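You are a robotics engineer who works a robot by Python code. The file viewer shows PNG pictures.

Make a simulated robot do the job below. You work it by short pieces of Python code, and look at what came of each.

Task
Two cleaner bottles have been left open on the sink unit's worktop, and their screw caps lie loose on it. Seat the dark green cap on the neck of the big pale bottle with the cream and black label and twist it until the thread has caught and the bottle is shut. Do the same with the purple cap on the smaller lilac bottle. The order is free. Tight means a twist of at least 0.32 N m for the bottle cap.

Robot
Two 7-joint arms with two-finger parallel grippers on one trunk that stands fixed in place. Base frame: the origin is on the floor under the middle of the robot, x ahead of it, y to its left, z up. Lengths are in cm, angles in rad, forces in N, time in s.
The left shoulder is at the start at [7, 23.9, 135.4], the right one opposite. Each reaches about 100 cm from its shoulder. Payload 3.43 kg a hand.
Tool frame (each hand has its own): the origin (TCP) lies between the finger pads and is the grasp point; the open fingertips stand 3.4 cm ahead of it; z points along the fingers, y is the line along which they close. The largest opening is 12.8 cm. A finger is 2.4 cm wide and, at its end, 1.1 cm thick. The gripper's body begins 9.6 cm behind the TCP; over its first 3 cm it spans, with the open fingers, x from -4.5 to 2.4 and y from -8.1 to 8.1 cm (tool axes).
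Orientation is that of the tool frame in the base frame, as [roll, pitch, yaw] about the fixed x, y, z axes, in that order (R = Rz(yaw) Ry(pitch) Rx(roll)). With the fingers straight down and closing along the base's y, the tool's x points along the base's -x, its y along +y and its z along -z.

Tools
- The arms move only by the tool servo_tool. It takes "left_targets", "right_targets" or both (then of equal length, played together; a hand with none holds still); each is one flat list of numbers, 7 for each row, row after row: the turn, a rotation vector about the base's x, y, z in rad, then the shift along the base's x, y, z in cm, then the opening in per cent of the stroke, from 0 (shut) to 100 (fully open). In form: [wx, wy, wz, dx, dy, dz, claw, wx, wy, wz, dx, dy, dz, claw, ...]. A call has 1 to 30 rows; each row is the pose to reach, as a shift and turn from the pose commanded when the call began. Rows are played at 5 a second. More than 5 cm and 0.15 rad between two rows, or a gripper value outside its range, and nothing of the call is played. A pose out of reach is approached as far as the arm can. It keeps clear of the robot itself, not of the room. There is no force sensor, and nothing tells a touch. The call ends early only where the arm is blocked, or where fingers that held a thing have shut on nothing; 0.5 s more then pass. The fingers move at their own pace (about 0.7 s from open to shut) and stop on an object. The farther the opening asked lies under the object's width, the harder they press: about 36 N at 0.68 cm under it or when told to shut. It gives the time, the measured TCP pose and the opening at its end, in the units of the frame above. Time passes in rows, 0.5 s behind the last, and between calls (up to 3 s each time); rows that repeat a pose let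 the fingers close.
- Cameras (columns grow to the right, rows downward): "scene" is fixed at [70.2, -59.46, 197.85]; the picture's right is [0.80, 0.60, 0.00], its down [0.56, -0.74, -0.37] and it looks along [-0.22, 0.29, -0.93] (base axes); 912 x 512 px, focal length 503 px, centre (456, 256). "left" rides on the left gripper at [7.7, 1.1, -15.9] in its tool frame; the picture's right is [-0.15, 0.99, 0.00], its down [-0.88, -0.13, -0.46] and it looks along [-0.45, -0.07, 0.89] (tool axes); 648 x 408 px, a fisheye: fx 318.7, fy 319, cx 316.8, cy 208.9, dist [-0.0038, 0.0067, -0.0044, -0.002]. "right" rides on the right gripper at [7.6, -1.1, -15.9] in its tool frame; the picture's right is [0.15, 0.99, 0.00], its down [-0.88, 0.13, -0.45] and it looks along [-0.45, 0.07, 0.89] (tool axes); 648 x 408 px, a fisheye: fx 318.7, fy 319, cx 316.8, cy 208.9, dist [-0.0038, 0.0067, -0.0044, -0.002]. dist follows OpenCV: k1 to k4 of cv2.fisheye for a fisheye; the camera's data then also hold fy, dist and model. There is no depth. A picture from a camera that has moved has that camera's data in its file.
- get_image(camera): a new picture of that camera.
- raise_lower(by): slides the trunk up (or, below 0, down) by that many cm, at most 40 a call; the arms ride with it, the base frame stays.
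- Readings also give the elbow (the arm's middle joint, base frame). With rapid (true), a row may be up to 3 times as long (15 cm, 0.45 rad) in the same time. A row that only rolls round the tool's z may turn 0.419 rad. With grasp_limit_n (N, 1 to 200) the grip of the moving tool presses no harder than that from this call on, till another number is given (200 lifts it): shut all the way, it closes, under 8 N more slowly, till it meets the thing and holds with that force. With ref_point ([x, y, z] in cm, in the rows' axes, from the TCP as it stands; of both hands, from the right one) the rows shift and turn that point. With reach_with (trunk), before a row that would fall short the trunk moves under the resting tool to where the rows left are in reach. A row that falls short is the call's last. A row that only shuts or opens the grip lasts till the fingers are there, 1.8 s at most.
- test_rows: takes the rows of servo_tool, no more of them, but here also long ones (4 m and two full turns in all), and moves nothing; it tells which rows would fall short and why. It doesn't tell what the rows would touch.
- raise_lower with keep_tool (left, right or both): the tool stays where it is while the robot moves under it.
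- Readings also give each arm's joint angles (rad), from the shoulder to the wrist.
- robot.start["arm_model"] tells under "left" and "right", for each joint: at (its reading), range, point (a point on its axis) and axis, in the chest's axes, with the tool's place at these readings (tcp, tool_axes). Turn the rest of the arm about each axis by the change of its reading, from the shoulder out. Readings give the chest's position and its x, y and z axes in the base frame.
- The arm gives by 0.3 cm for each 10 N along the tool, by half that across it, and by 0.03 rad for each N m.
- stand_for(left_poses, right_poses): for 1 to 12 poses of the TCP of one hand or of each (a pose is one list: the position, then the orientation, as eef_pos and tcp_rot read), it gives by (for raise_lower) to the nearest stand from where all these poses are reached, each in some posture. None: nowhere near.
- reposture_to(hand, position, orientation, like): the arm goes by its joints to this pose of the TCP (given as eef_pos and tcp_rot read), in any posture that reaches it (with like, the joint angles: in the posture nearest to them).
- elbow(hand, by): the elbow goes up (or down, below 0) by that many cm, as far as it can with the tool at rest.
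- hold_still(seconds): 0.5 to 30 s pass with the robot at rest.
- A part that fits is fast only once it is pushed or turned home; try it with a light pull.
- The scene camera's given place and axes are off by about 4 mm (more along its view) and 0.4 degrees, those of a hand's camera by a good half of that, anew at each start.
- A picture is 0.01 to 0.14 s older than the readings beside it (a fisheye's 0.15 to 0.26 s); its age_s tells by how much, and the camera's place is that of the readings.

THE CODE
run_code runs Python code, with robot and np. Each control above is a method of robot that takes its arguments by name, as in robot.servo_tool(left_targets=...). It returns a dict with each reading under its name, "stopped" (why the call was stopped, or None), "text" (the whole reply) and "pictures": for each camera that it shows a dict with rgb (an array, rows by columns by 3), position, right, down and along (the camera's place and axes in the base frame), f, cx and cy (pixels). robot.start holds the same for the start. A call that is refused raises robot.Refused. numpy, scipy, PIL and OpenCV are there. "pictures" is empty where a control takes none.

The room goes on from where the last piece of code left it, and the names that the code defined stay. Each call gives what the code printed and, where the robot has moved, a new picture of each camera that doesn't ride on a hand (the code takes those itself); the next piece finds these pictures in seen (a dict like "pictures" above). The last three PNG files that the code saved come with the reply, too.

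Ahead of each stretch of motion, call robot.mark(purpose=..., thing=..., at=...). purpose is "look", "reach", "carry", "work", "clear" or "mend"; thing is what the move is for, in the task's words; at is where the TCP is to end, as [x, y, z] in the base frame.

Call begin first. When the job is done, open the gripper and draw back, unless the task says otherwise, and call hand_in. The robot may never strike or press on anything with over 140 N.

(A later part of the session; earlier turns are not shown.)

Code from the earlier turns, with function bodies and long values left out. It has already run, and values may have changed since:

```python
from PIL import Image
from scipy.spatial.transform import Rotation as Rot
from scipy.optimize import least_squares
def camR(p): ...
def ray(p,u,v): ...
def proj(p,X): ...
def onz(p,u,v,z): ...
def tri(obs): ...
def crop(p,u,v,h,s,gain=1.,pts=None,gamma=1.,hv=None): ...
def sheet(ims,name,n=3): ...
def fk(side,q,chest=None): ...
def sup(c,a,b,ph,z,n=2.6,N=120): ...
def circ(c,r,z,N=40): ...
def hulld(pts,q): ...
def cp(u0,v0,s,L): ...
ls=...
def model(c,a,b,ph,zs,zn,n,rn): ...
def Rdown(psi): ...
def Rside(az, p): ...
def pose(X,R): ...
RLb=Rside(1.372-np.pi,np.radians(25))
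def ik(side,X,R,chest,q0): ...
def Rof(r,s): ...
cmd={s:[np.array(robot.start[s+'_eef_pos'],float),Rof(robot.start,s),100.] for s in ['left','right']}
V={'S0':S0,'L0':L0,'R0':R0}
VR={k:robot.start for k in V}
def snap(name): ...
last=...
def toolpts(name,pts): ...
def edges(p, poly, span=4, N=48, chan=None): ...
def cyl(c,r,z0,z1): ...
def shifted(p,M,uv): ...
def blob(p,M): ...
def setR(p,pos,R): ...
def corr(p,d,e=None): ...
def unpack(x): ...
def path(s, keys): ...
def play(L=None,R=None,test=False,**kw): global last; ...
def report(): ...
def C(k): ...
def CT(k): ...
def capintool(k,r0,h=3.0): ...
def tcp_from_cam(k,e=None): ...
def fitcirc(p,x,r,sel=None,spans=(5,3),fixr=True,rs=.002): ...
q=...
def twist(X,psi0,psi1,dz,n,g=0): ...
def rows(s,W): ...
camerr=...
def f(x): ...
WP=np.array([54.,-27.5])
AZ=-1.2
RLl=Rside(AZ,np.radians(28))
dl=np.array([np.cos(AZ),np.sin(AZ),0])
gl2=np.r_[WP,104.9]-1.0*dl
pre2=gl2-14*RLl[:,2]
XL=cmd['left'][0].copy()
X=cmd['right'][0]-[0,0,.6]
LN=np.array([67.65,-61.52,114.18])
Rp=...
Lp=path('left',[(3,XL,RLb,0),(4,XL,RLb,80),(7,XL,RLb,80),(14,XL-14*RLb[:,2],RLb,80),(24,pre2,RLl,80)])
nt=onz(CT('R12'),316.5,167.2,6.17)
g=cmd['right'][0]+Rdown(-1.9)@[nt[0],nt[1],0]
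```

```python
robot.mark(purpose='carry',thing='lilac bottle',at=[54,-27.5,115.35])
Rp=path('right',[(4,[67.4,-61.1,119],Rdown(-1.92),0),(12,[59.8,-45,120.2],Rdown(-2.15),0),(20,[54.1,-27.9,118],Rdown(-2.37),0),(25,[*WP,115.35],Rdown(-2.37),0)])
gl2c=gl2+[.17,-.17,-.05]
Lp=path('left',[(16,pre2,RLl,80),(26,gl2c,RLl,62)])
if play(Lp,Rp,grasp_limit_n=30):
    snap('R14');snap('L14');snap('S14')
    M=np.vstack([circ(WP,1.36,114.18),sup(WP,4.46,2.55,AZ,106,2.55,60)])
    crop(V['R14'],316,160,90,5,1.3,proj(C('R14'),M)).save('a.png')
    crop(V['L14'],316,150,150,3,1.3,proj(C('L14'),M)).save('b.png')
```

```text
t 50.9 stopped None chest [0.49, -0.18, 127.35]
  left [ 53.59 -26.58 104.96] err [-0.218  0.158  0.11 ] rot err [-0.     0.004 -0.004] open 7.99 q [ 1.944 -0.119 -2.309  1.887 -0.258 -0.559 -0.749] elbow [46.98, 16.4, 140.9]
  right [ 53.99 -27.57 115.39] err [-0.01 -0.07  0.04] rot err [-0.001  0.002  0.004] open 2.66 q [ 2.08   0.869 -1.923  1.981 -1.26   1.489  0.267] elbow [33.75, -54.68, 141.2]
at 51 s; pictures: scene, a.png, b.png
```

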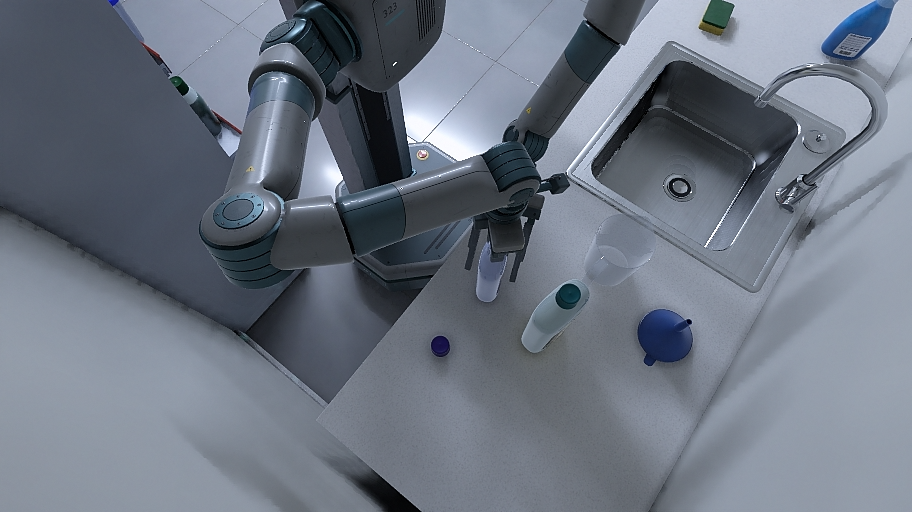

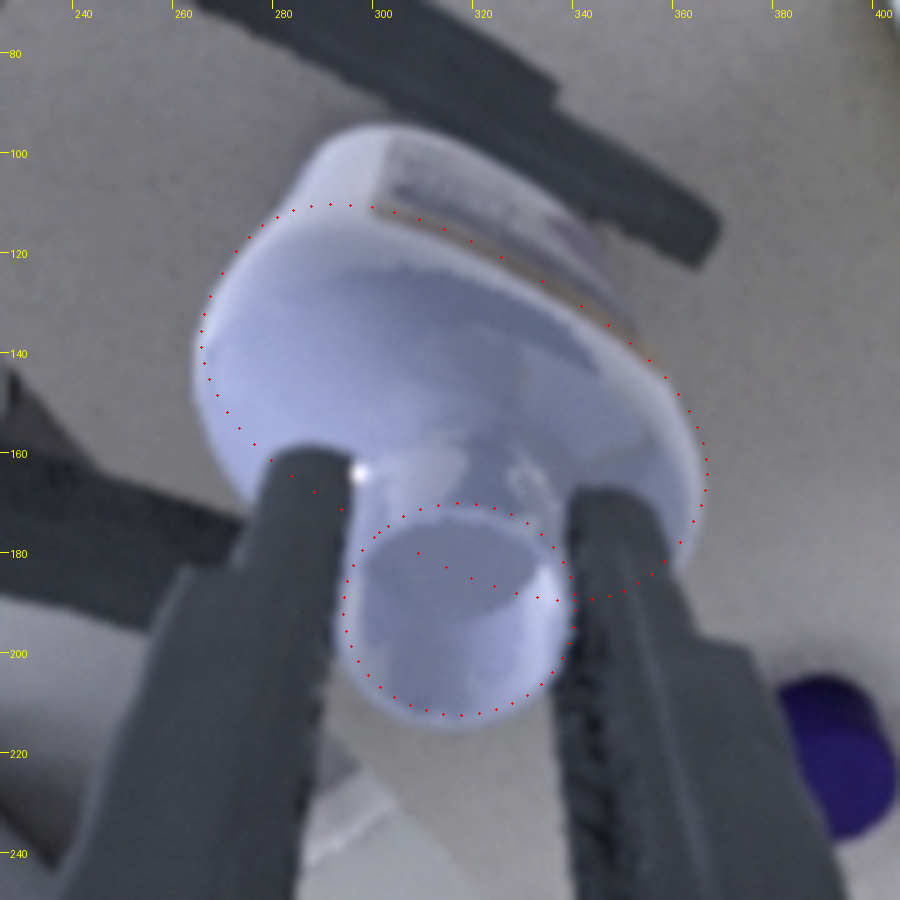

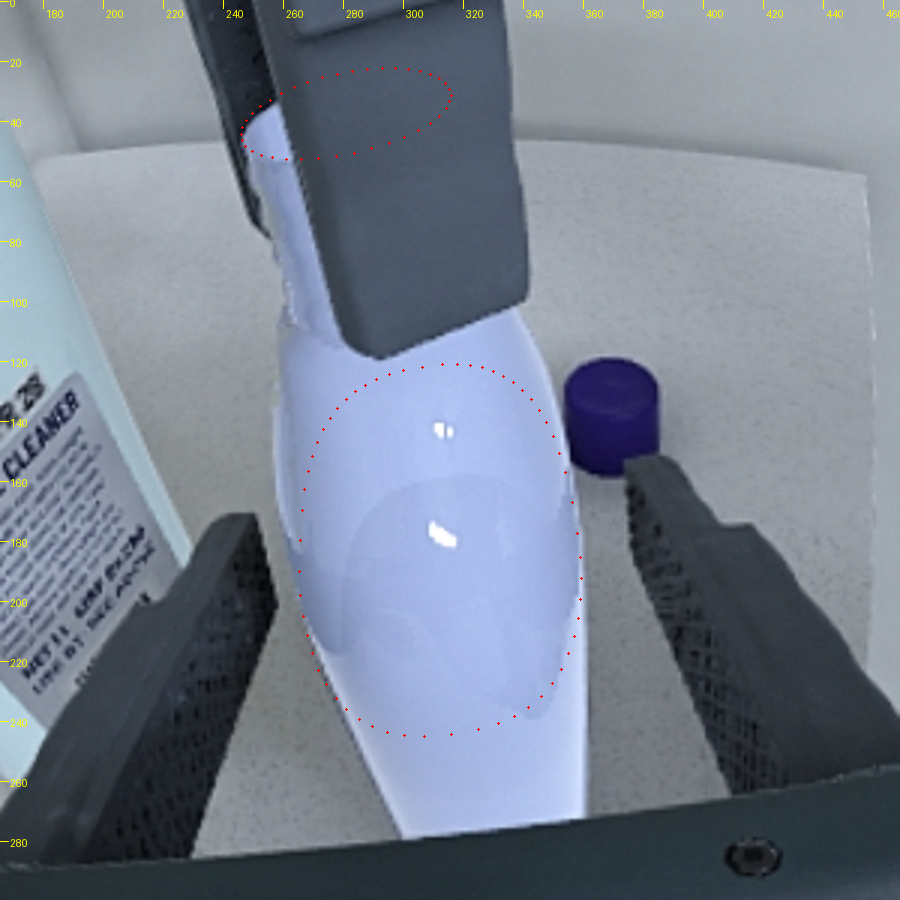

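```python
X=cmd['right'][0].copy()
robot.mark(purpose='reach',thing='purple cap',at=[54.05,-45,100])
Lp=[(gl2c,RLl,0)]*2
Rp=path('right',[(2,X,Rdown(-2.37),0),(3,X,Rdown(-2.37),48),(4,X,Rdown(-2.37),48),(8,[54,-28.2,120.5],Rdown(-2.15),48),(14,[54.05,-43.5,117.5],Rdown(-1.45),48),(22,[54.05,-45,100],Rdown(-.6),48)])
if play(Lp,Rp,grasp_limit_n=30):
    snap('R15');snap('L15');snap('S15')
    p=CT('R15');x=np.array([0,0,1.92,9.0])
    for sp in (5,3):
        e=edges(p,proj(p,cyl(x[:2],x[2],x[3]-3,x[3])),sp,80)
        r=least_squares(lambda x:np.r_[hulld(proj(p,cyl(x[:2],x[2],x[3]-3,x[3])),e),(x[3]-9.02)/.01],x,loss='soft_l1',f_scale=.5);x=r.x
    print(x,np.std(r.fun));ct=x
    crop(V['R15'],316,160,60,6,1.3,proj(p,cyl(x[:2],x[2],x[3]-3,x[3]))).save('a.png')
    xn,s,e=fitcirc(C('L15'),np.r_[WP,114.18],1.34);print(xn,s)
    crop(V['L15'],290,70,70,7,1.3,proj(C('L15'),circ(xn,xn[3],xn[2]))).save('b.png')
```

```text
t 57.0 stopped None chest [0.46, -0.4, 127.45]
  left [ 53.62 -26.65 104.79] err [-0.188  0.088 -0.06 ] rot err [0.004 0.004 0.   ] open 5.16 q [ 1.946 -0.124 -2.313  1.887 -0.25  -0.56  -0.749] elbow [47.1, 16.3, 140.89]
  right [ 53.99 -44.83  99.92] err [-0.06  0.17 -0.08] rot err [0.001 0.    0.001] open 6.17 q [ 1.777  1.192 -1.936  1.88  -1.555  1.381 -1.869] elbow [25.45, -62.59, 130.27]
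[ 0.006 -0.147  1.902  9.02 ] 0.5640242489893853
[ 53.949 -27.497 114.191   1.34 ] 0.4129773132698773
at 57 s; pictures: scene, a.png, b.png
```

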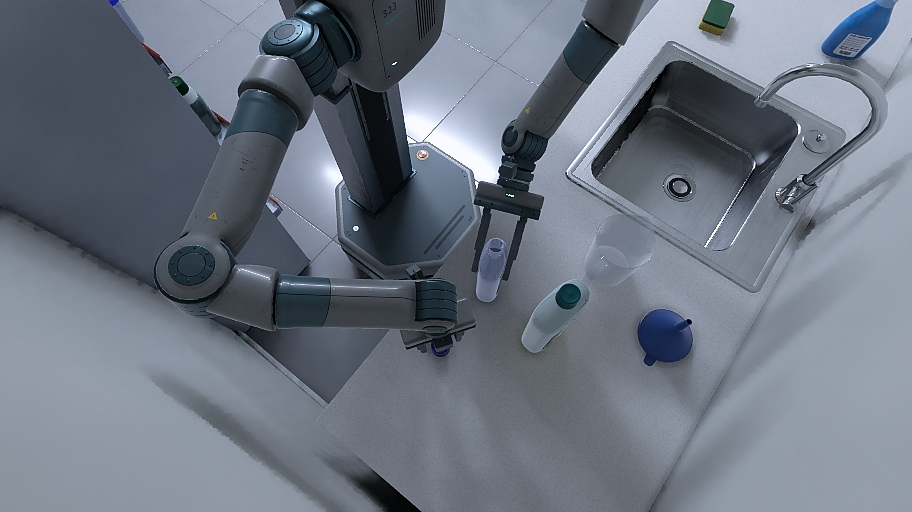

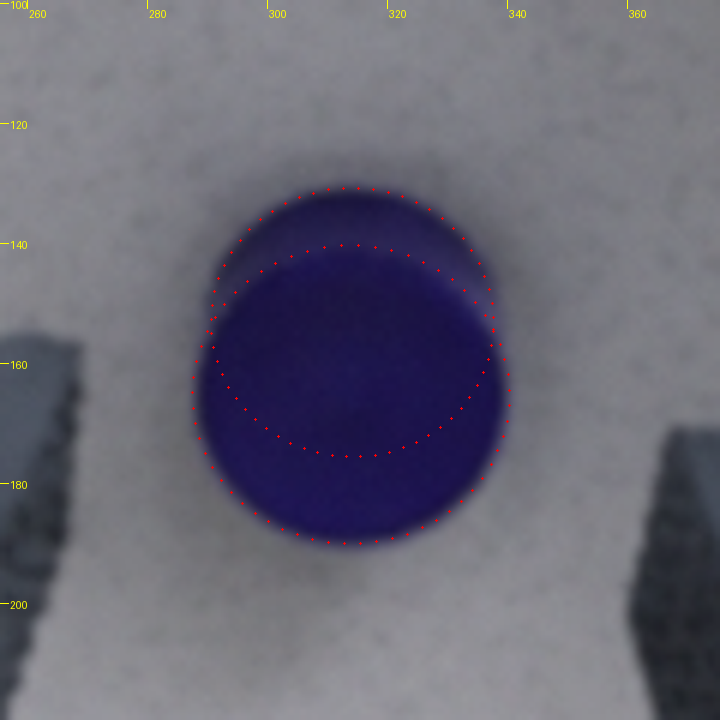

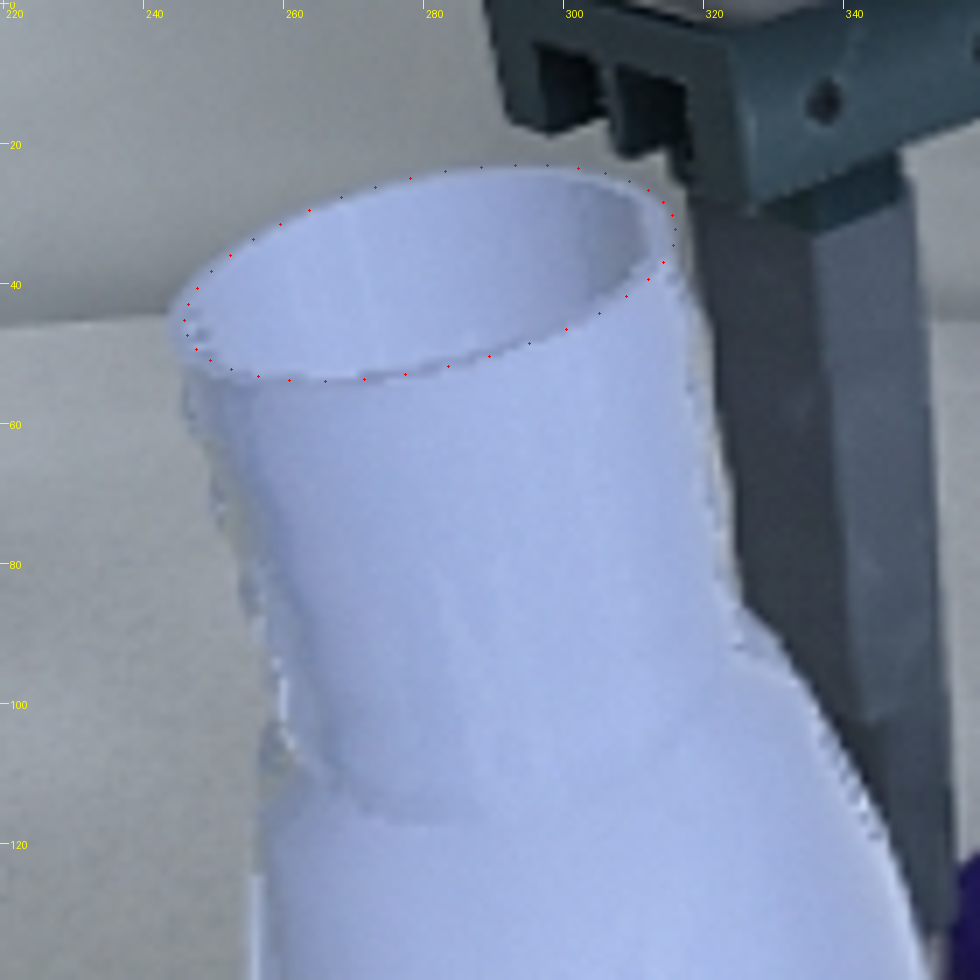

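```python
g=cmd['right'][0]+Rdown(-.6)@[ct[0]-.04,ct[1],0];g[2]=94.95
robot.mark(purpose='reach',thing='purple cap',at=[float(v) for v in g])
ok=play(None,path('right',[(5,g,Rdown(-.6),42),(6,g,Rdown(-.6),40),(7,g,Rdown(-.6),0)]),grasp_limit_n=200)
if ok and 3.5<last['right_opening']<4.4:
    hov=np.array([53.99,-27.5,119.5])
    robot.mark(purpose='carry',thing='purple cap',at=[float(v) for v in hov])
    if play(None,path('right',[(5,[54,-45,109],Rdown(-.25),0),(9,[54,-42,120],Rdown(.15),0),(14,[54,-30.5,121.3],Rdown(.6),0),(18,hov,Rdown(.75),0)])):
        snap('R16');snap('L16')
        print(capintool('R16',1.9)[:2])
        capc=hov-[0,0,3.95]
        L15=C('L15')
        crop(V['L16'],285,62,70,8,1.3,proj(L15,np.vstack([circ(xn,1.38,xn[2]),circ(capc,1.98,capc[2],80)])),hv=62).save('a.png')
        crop(V['R16'],315,150,70,6,1.4,proj(C('R16'),np.vstack([sup(xn,4.46,2.55,AZ,107,2.55,60),circ(xn,1.36,111.4)]))).save('b.png')
```

```text
t 59.8 stopped None chest [0.46, -0.38, 127.48]
  left [ 53.62 -26.65 104.79] err [-0.188  0.088 -0.06 ] rot err [0.004 0.004 0.001] open 5.16 q [ 1.946 -0.124 -2.313  1.887 -0.25  -0.56  -0.749] elbow [47.1, 16.3, 140.89]
  right [ 53.9  -44.94  94.94] err [-0.095  0.2   -0.01 ] rot err [0.001 0.002 0.001] open 3.95 q [ 1.703  1.175 -1.984  1.855 -1.606  1.278 -1.866] elbow [26.34, -62.18, 128.79]
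t 63.7 stopped None chest [0.52, -0.24, 127.37]
  left [ 53.63 -26.65 104.79] err [-0.178  0.088 -0.06 ] rot err [0.004 0.003 0.002] open 5.16 q [ 1.948 -0.126 -2.313  1.887 -0.246 -0.56  -0.749] elbow [46.99, 16.08, 140.65]
  right [ 54.03 -27.62 119.64] err [ 0.04 -0.12  0.14] rot err [ 0.005 -0.003 -0.003] open 3.95 q [ 2.011  0.881 -1.714  1.944 -1.246  1.649 -2.833] elbow [34.27, -54.69, 139.73]
(array([0.04 , 0.019, 1.9  , 3.942]), np.float64(0.4018913692574903))
at 64 s; pictures: scene, a.png, b.png
```

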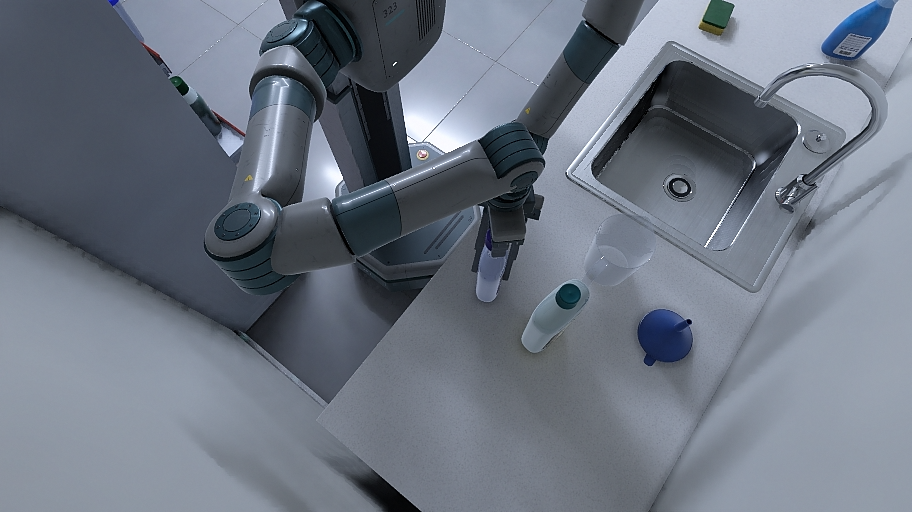

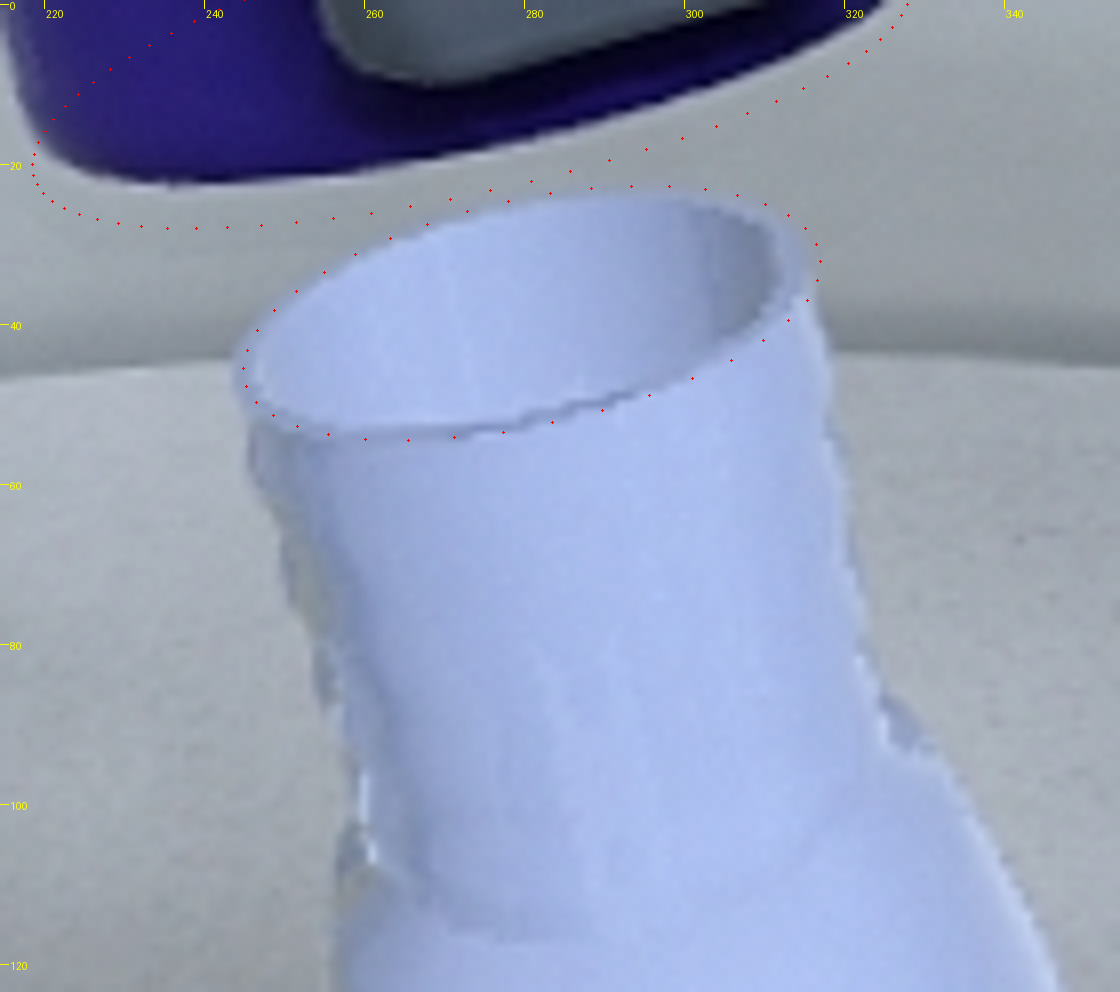

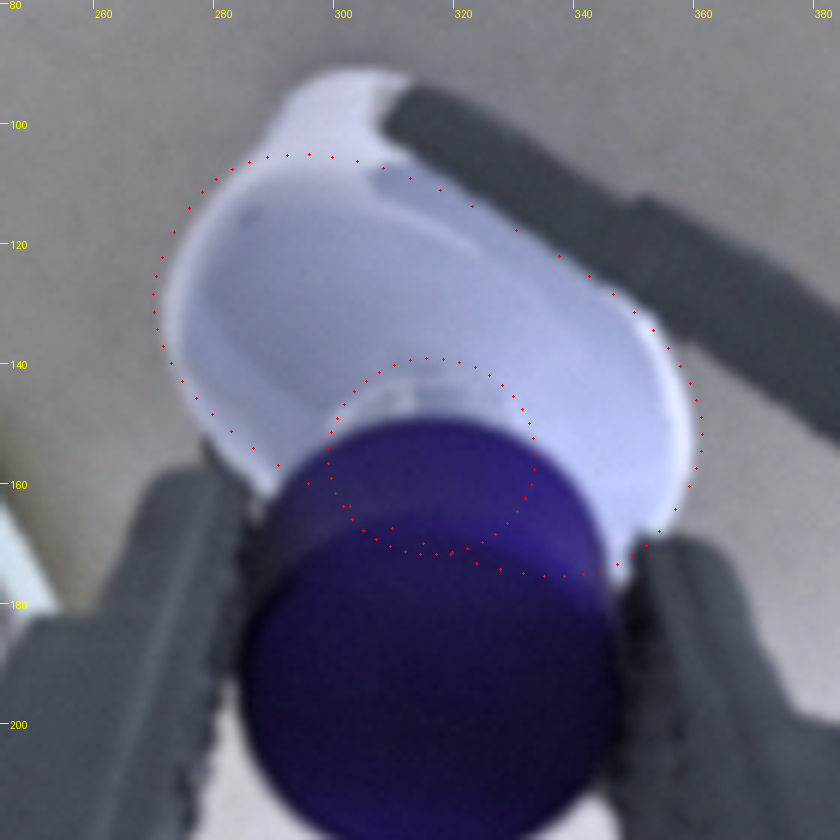

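```python
seat=hov+[.03,.02,-3.87]
robot.mark(purpose='carry',thing='purple cap',at=[float(v) for v in seat])
if play(None,path('right',[(8,seat,Rdown(.75),0)])):
    snap('L17');snap('R17')
    q=proj(L15,np.vstack([circ(hov,1.98,115.75-3.87,80)]))
    crop(V['L17'],285,70,80,7,1.3,q,hv=70).save('a.png')
    sheet([crop(V[k],315,170,60,5,1.4) for k in ['R16','R17']],'b.png')
    print(capintool('R17',1.9)[:2])
    for k in ['R16','R17']: print(tcp_from_cam(k),fk('right',VR[k]['right_joint angles'],127.4)[0])
```

```text
t 65.6 stopped None chest [0.46, -0.13, 127.42]
  left [ 53.63 -26.52 104.9 ] err [-0.178  0.218  0.05 ] rot err [-0.002  0.002  0.002] open 5.16 q [ 1.943 -0.122 -2.313  1.887 -0.253 -0.565 -0.75 ] elbow [47.51, 16.6, 140.83]
  right [ 53.85 -27.38 115.81] err [-0.17  0.1   0.18] rot err [ 0.005 -0.004 -0.004] open 3.95 q [ 1.962  0.892 -1.747  1.981 -1.302  1.587 -2.817] elbow [34.48, -55.39, 137.85]
(array([ 0.146, -0.001,  1.9  ,  3.518]), np.float64(0.5460453254990615))
[ 53.974 -27.528 119.816] [ 53.497 -27.251 119.966]
[ 53.957 -27.516 115.919] [ 53.544 -27.153 116.199]
at 66 s; pictures: scene, a.png, b.png
```

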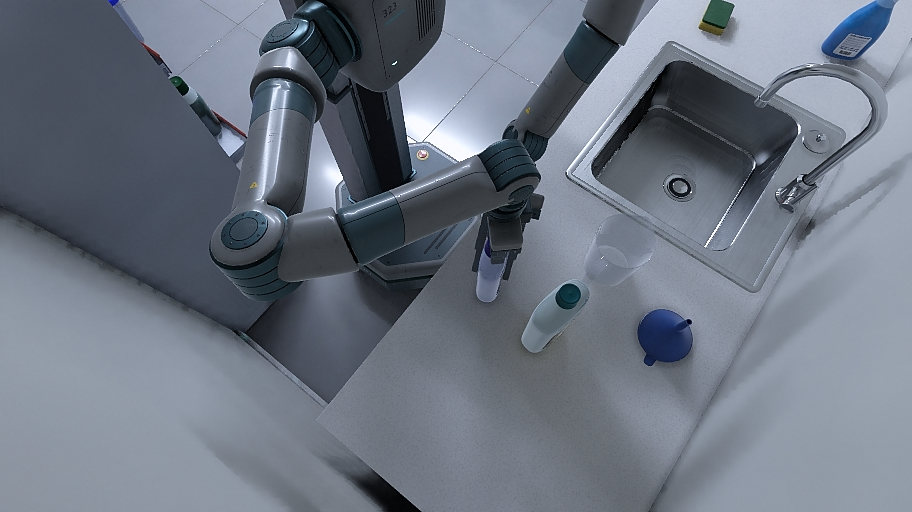

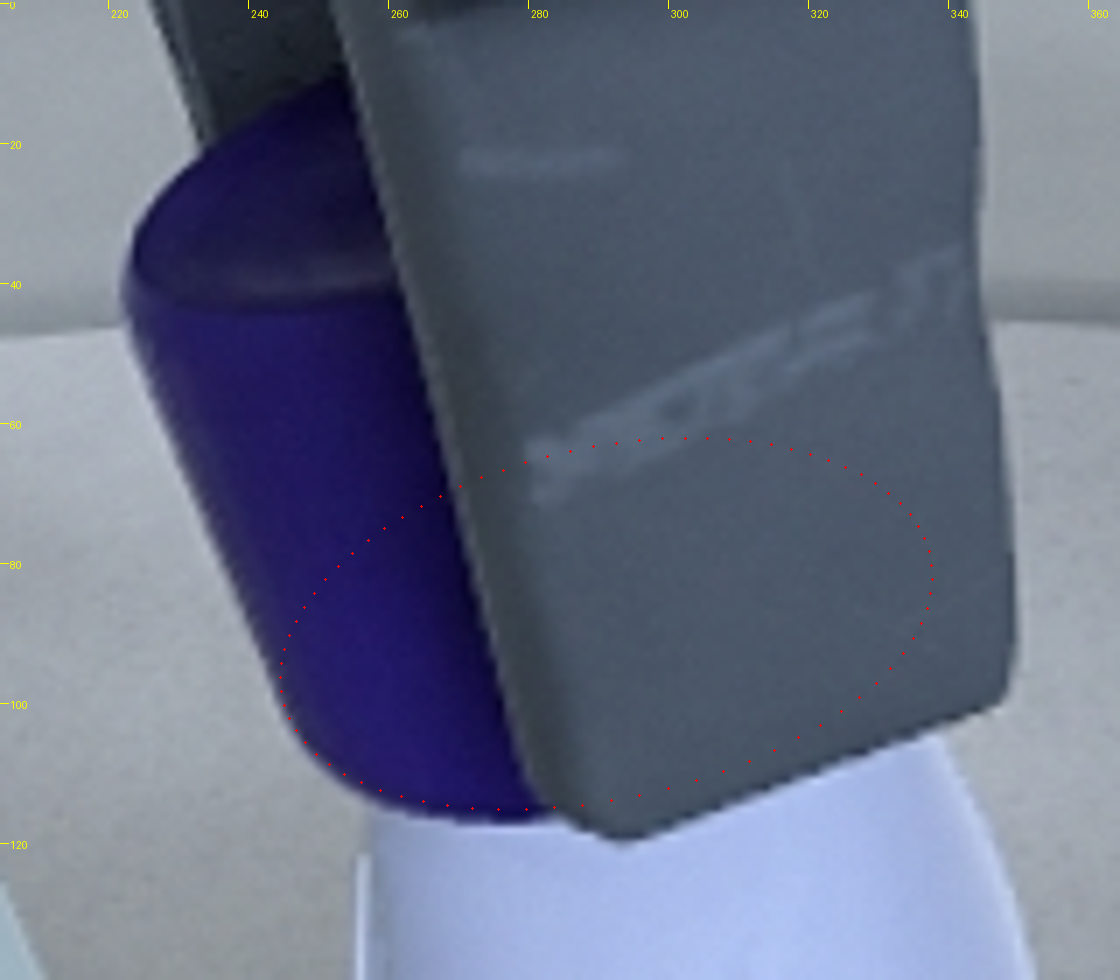

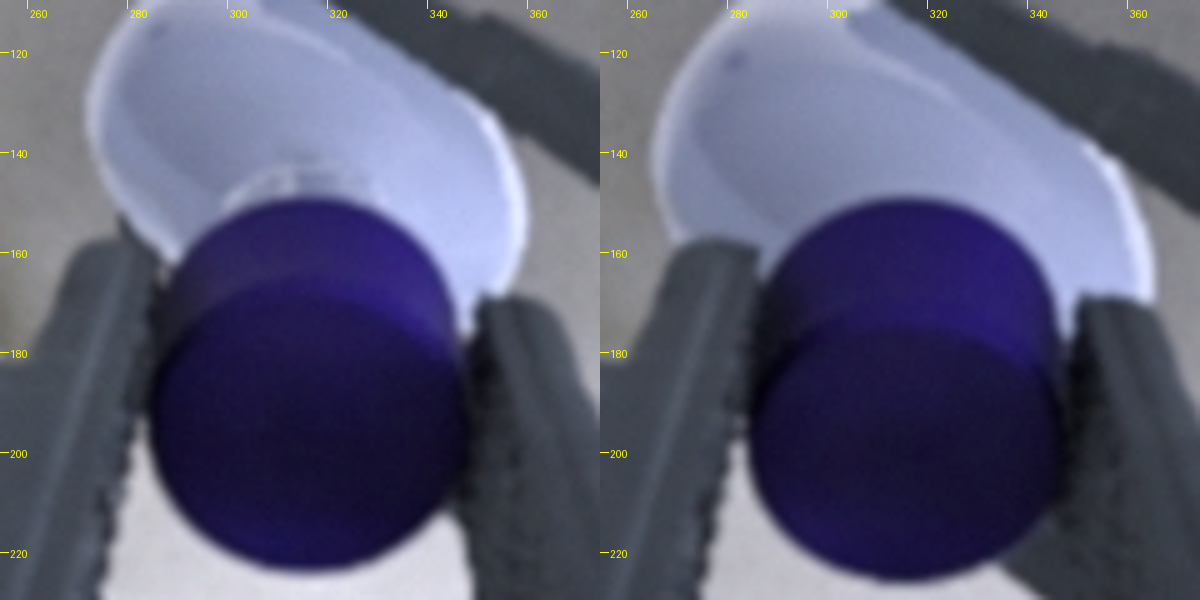

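```python
def avg(name,n=6):
    c={'S':'scene','L':'left','R':'right'}[name[0]]
    a=np.mean([robot.get_image(camera=c)['pictures'][c]['rgb'].astype(float) for i in range(n)],0)
    V[name]=dict(V[name]);V[name]['rgb']=a.round().astype(np.uint8)
avg('L17');avg('R17')
def capM(x,rb=1.97,rt=1.88,rc=1.72):
    # tool frame: x,y,z of bottom centre, tilt about tool y and x
    M=np.vstack([circ([0,0],rb,0,60),circ([0,0],rt,-2.8,60),circ([0,0],rc,-3.0,60)])
    return M@Rot.from_rotvec([x[4],x[3],0]).as_matrix().T+x[:3]
Xt=np.array([53.97,-27.47,115.83]);Rt=Rof(last,'right')
ims=[]
for k,x in [('R16',[0,0,3.95,0,0]),('R17',[0,0,3.95,0,0]),('R17',[0.08,0,3.95,.1,0])]:
    ims.append(crop(V[k],316,187,45,5,1.3,proj(CT(k),capM(np.array(x))),gamma=.6))
sheet(ims,'a.png')
sheet([crop(V['L17'],280,65,65,5,1.3,proj(L15,capM(np.array(x))@Rt.T+Xt),gamma=.7) for x in [[0,0,3.95,0,0],[.08,0,3.95,.1,0]]],'b.png')
sheet([crop(V[k],316,150,110,3,1.2,hv=150) for k in ['L16','L17']],'c.png')
```

```text
at 66 s; pictures: a.png, b.png, c.png
```

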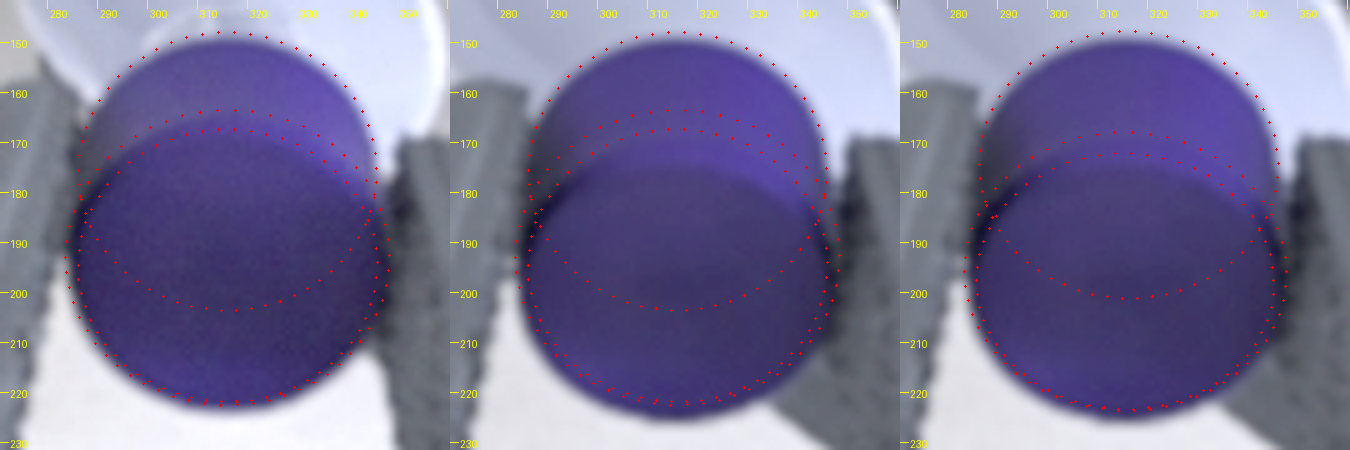

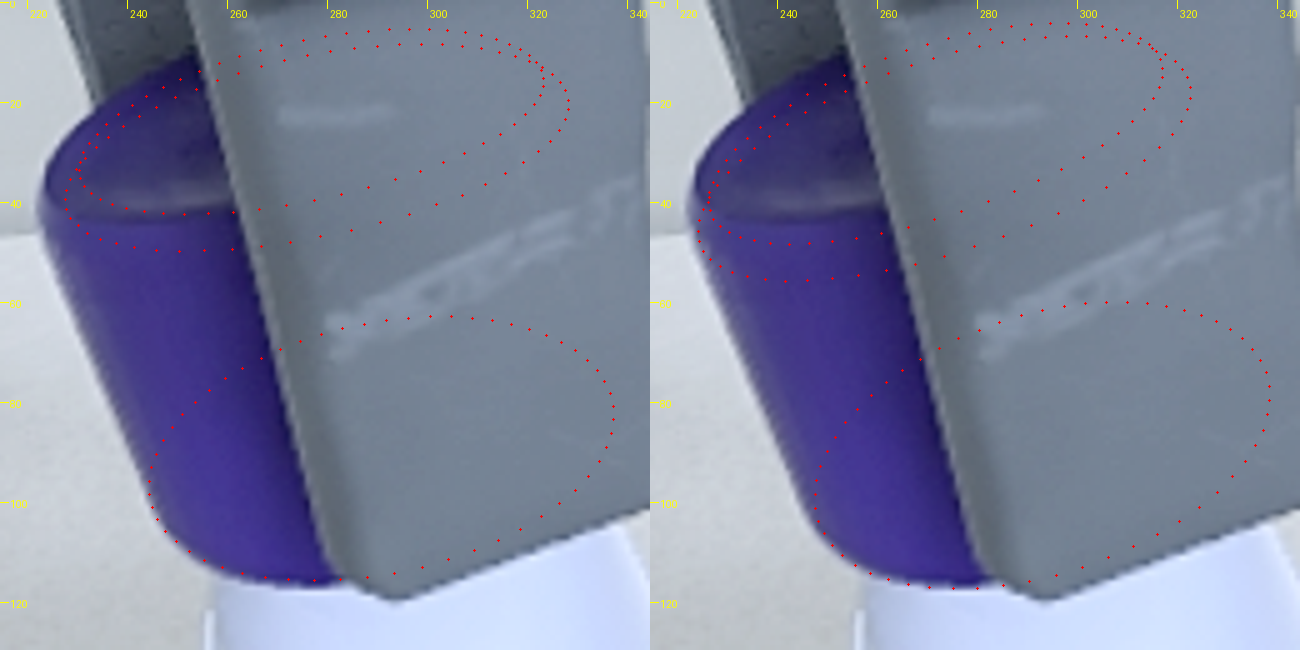

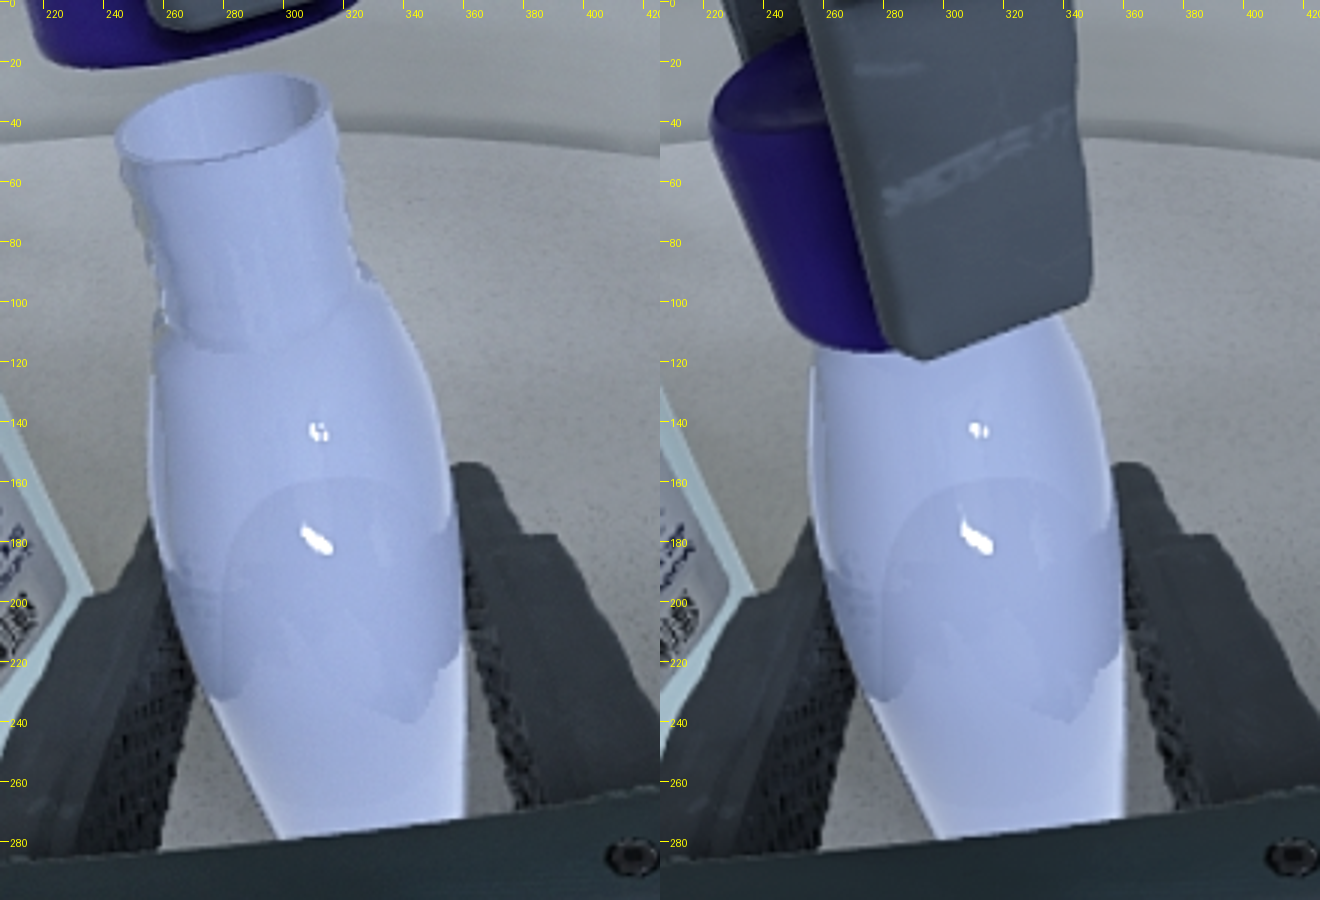

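```python
robot.mark(purpose='mend',thing='purple cap',at=[float(v) for v in seat])
if play(None,[(seat,Rdown(.75),40)]):
    snap('L18');snap('R18');avg('L18');avg('R18')
    x=np.array([0,0,3.95,0,0])
    sheet([crop(V[k],316,187,45,6,1.3,proj(CT(k),capM(x)),gamma=.6) for k in ['R17','R18']],'a.png')
    sheet([crop(V[k],280,65,65,5,1.3,proj(L15,capM(x)@Rt.T+Xt),gamma=.7) for k in ['L17','L18']],'b.png')
```

```text
t 67.0 stopped None chest [0.51, -0.14, 127.36]
  left [ 53.58 -26.57 105.08] err [-0.228  0.168  0.23 ] rot err [0.001 0.001 0.003] open 5.16 q [ 1.946 -0.124 -2.313  1.888 -0.251 -0.564 -0.75 ] elbow [47.09, 16.32, 140.65]
  right [ 53.89 -27.51 115.54] err [-0.13 -0.03 -0.09] rot err [0.002 0.003 0.005] open 5.16 q [ 1.958  0.89  -1.749  1.976 -1.3    1.59  -2.829] elbow [34.46, -55.26, 137.85]
at 67 s; pictures: scene, a.png, b.png
```

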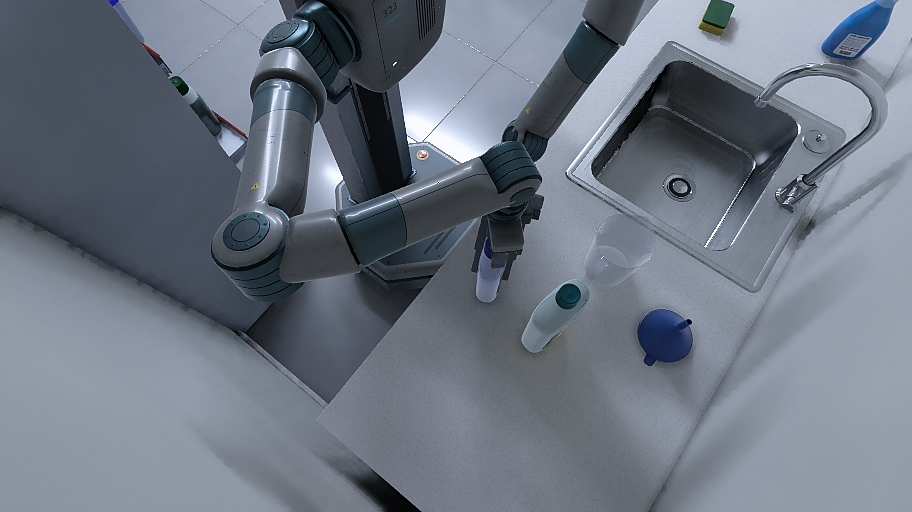

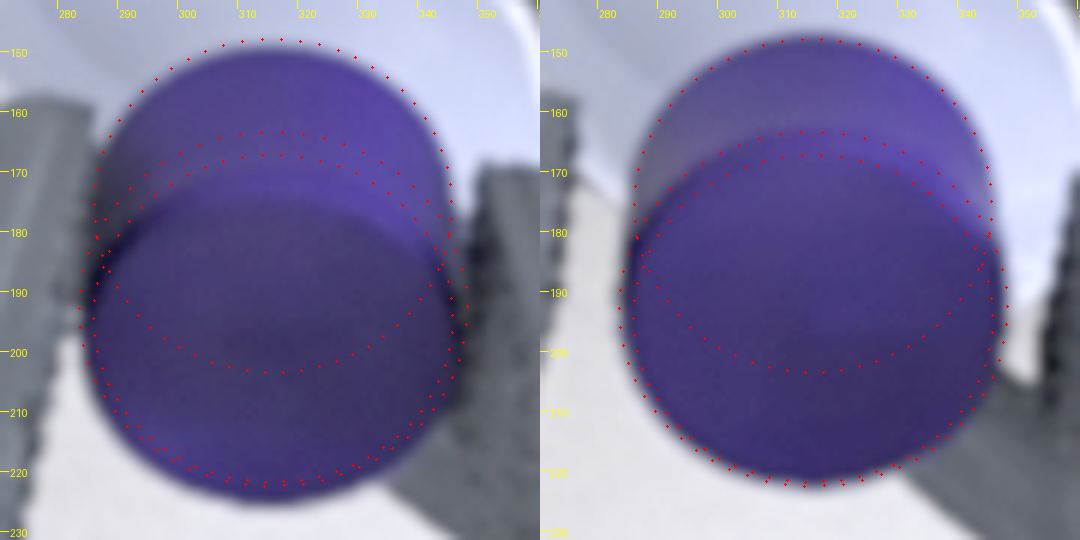

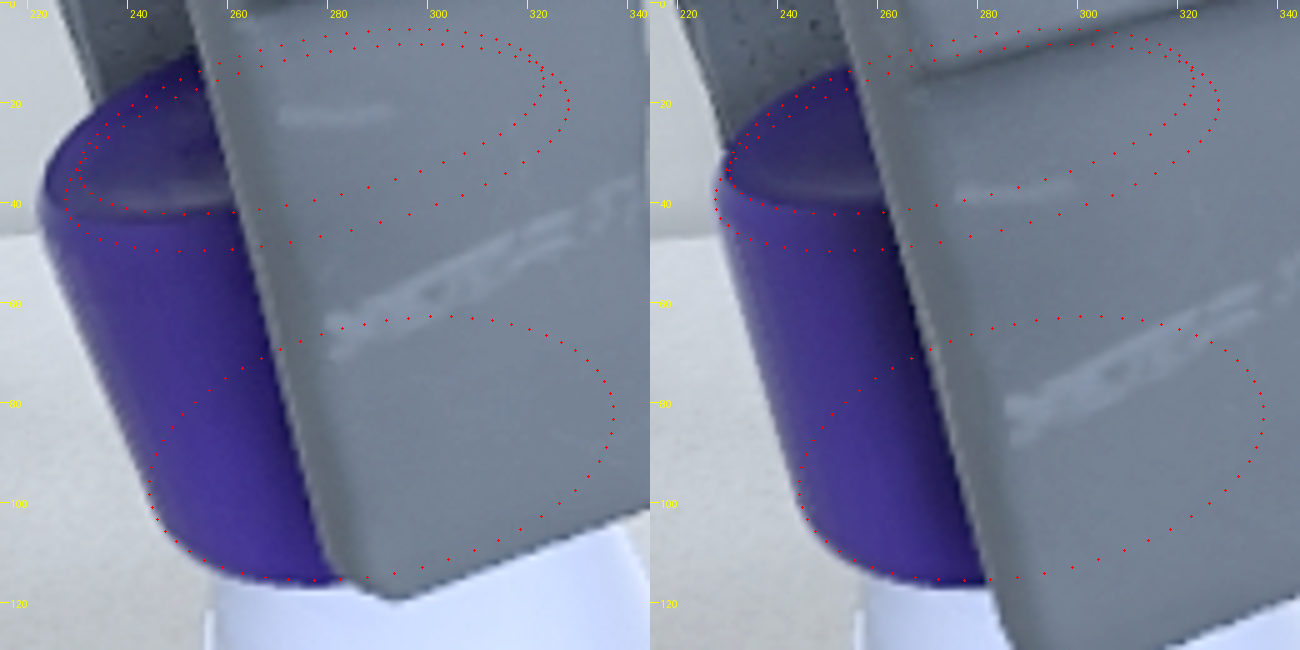

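```python
robot.mark(purpose='work',thing='purple cap',at=[float(v) for v in seat-[0,0,.45]])
W=[(seat,Rdown(.75),0)]*2+twist(seat,.75,-4.95,-.45,24)
if play(None,W,grasp_limit_n=30):
    snap('L19');snap('R19')
    x=np.array([0,0,3.95,0,0])
    sheet([crop(V[k],316,187,45,6,1.3,proj(CT(k),capM(x)),gamma=.6) for k in ['R18','R19']],'a.png')
    sheet([crop(V[k],285,70,70,5,1.3,proj(L15,capM(x)@Rt.T+Xt),gamma=.7) for k in ['L18','L19']],'b.png')
    for k,ps in [('17',.75),('18',.75),('19',-4.95)]: print(k,camerr('R'+k,Rdown(ps))*1000,camerr('L'+k,RLl)*1000,tcp_from_cam('R'+k))
```

```text
t 73.1 stopped None chest [0.47, -0.09, 127.4]
  left [ 53.6  -26.55 105.07] err [-0.208  0.188  0.22 ] rot err [-0.001  0.001 -0.   ] open 5.16 q [ 1.943 -0.124 -2.313  1.885 -0.253 -0.564 -0.75 ] elbow [47.16, 16.1, 140.6]
  right [ 54.15 -27.45 115.33] err [0.13 0.03 0.15] rot err [0.001 0.005 0.   ] open 3.99 q [ 2.278  0.792 -2.215  1.976 -1.159  1.309  2.777] elbow [32.52, -52.64, 146.97]
17 [ 7.187 -5.235 -7.2  ] [-3.633  1.966  1.347] [ 53.957 -27.516 115.919]
18 [3.87  2.218 1.389] [-0.845  1.376  1.293] [ 54.027 -27.587 115.883]
19 [ 0.612  4.653 -0.111] [-1.901  1.287  0.945] [ 54.067 -27.405 115.572]
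at 73 s; pictures: scene, a.png, b.png
```

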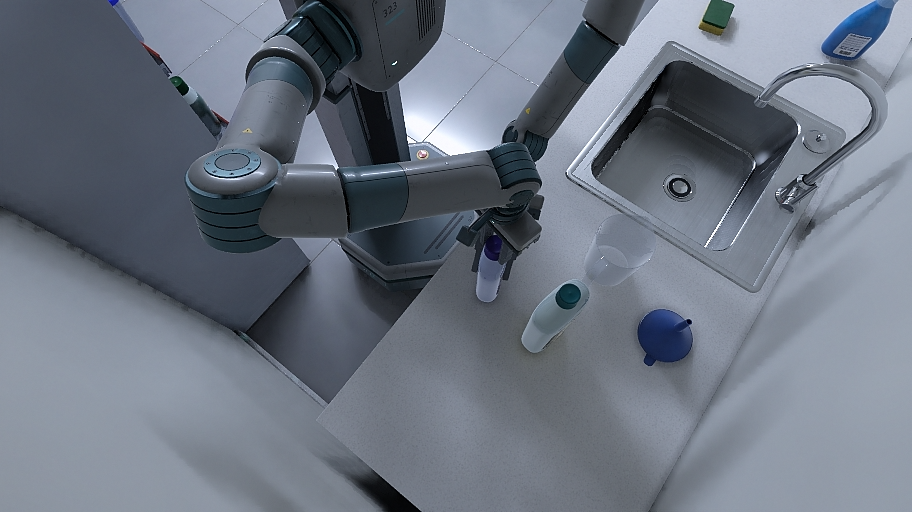

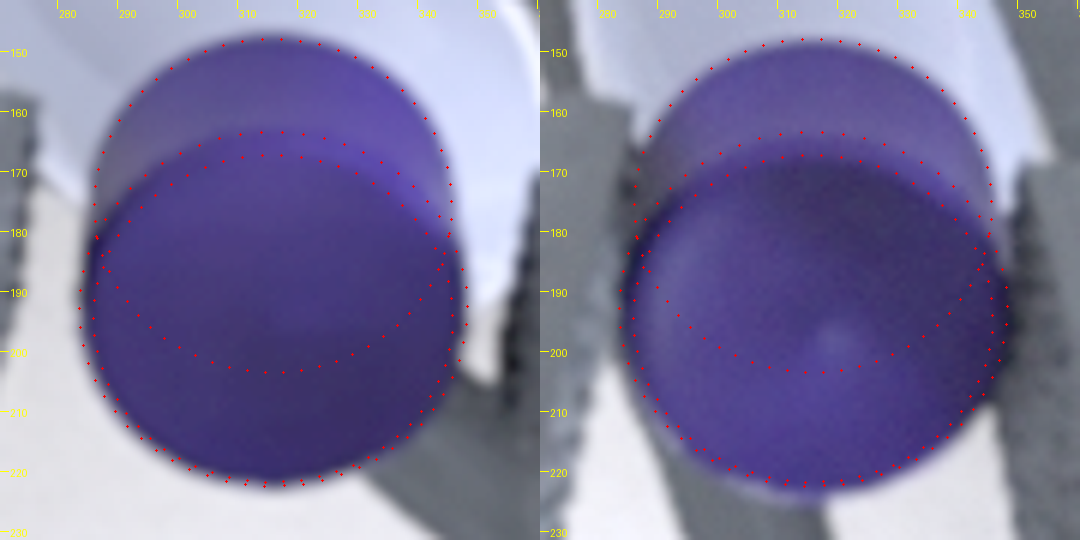

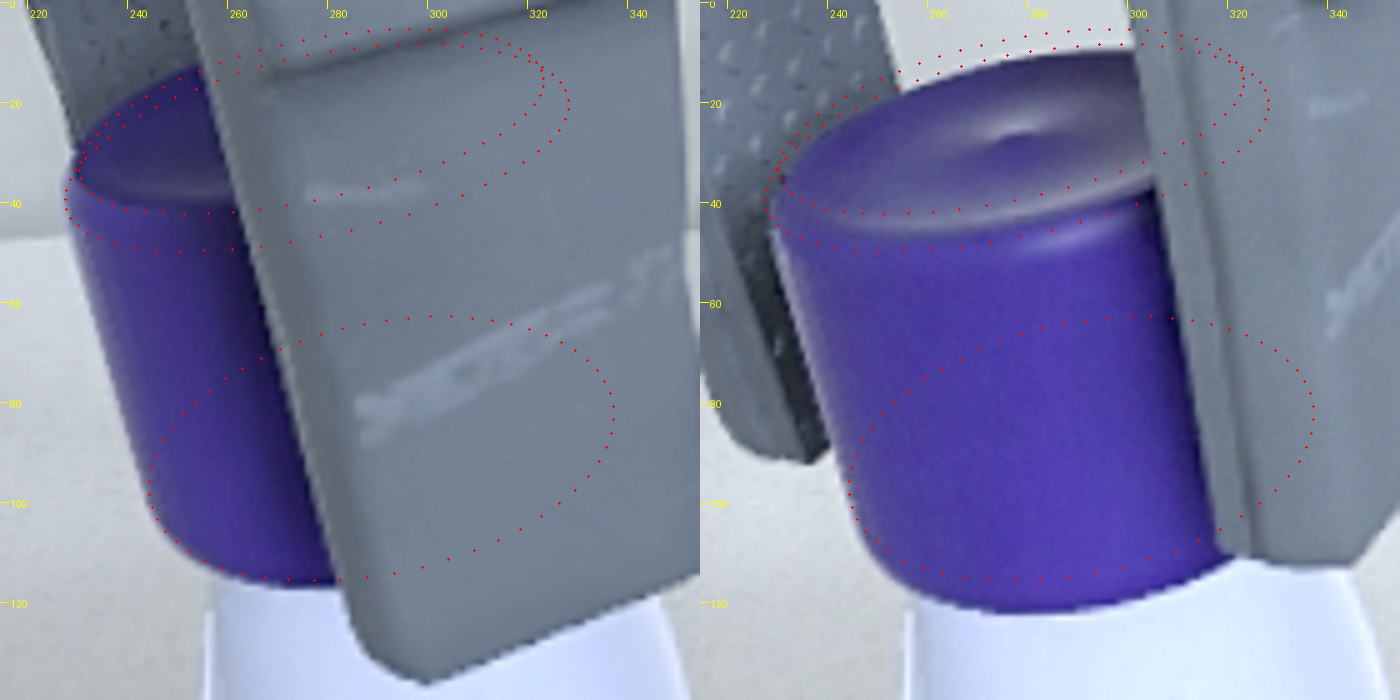

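```python
X1=cmd['right'][0]+[0,0,.17]
robot.mark(purpose='work',thing='purple cap',at=[float(v) for v in X1-[0,0,.2]])
W=[(X1,Rdown(-4.95),44)]+twist(X1,-4.95,-.3,0,14,44)+[(X1,Rdown(-.3),0)]*2+twist(X1,-.3,-2.7,-.2,13)
if play(None,W,grasp_limit_n=200):
    snap('L20');snap('R20')
    sheet([crop(V[k],316,187,45,6,1.3,proj(CT(k),capM(x)),gamma=.6) for k in ['R19','R20']],'a.png')
    sheet([crop(V[k],285,70,70,5,1.3,proj(L15,capM(x)@Rt.T+Xt),gamma=.7) for k in ['L19','L20']],'b.png')
    for k,ps in [('19',-4.95),('20',-2.7)]: print(k,camerr('R'+k,Rdown(ps))*1000,camerr('L'+k,RLl)*1000,tcp_from_cam('R'+k))
```

```text
t 80.1 stopped None chest [0.48, -0.11, 127.33]
  left [ 53.58 -26.67 104.93] err [-0.228  0.068  0.08 ] rot err [ 0.002  0.002 -0.035] open 5.19 q [ 1.936 -0.108 -2.302  1.874 -0.288 -0.52  -0.754] elbow [47.34, 16.91, 140.38]
  right [ 53.99 -27.43 115.38] err [-0.03  0.05  0.23] rot err [0.001 0.005 0.031] open 4.05 q [ 2.091  0.866 -1.941  1.979 -1.251  1.478  0.564] elbow [33.38, -54.78, 141.41]
19 [ 0.612  4.653 -0.111] [-1.901  1.287  0.945] [ 54.067 -27.405 115.572]
20 [ 1.422  6.117 30.988] [  1.419   2.997 -35.753] [ 53.986 -27.448 115.363]
at 80 s; pictures: scene, a.png, b.png
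```

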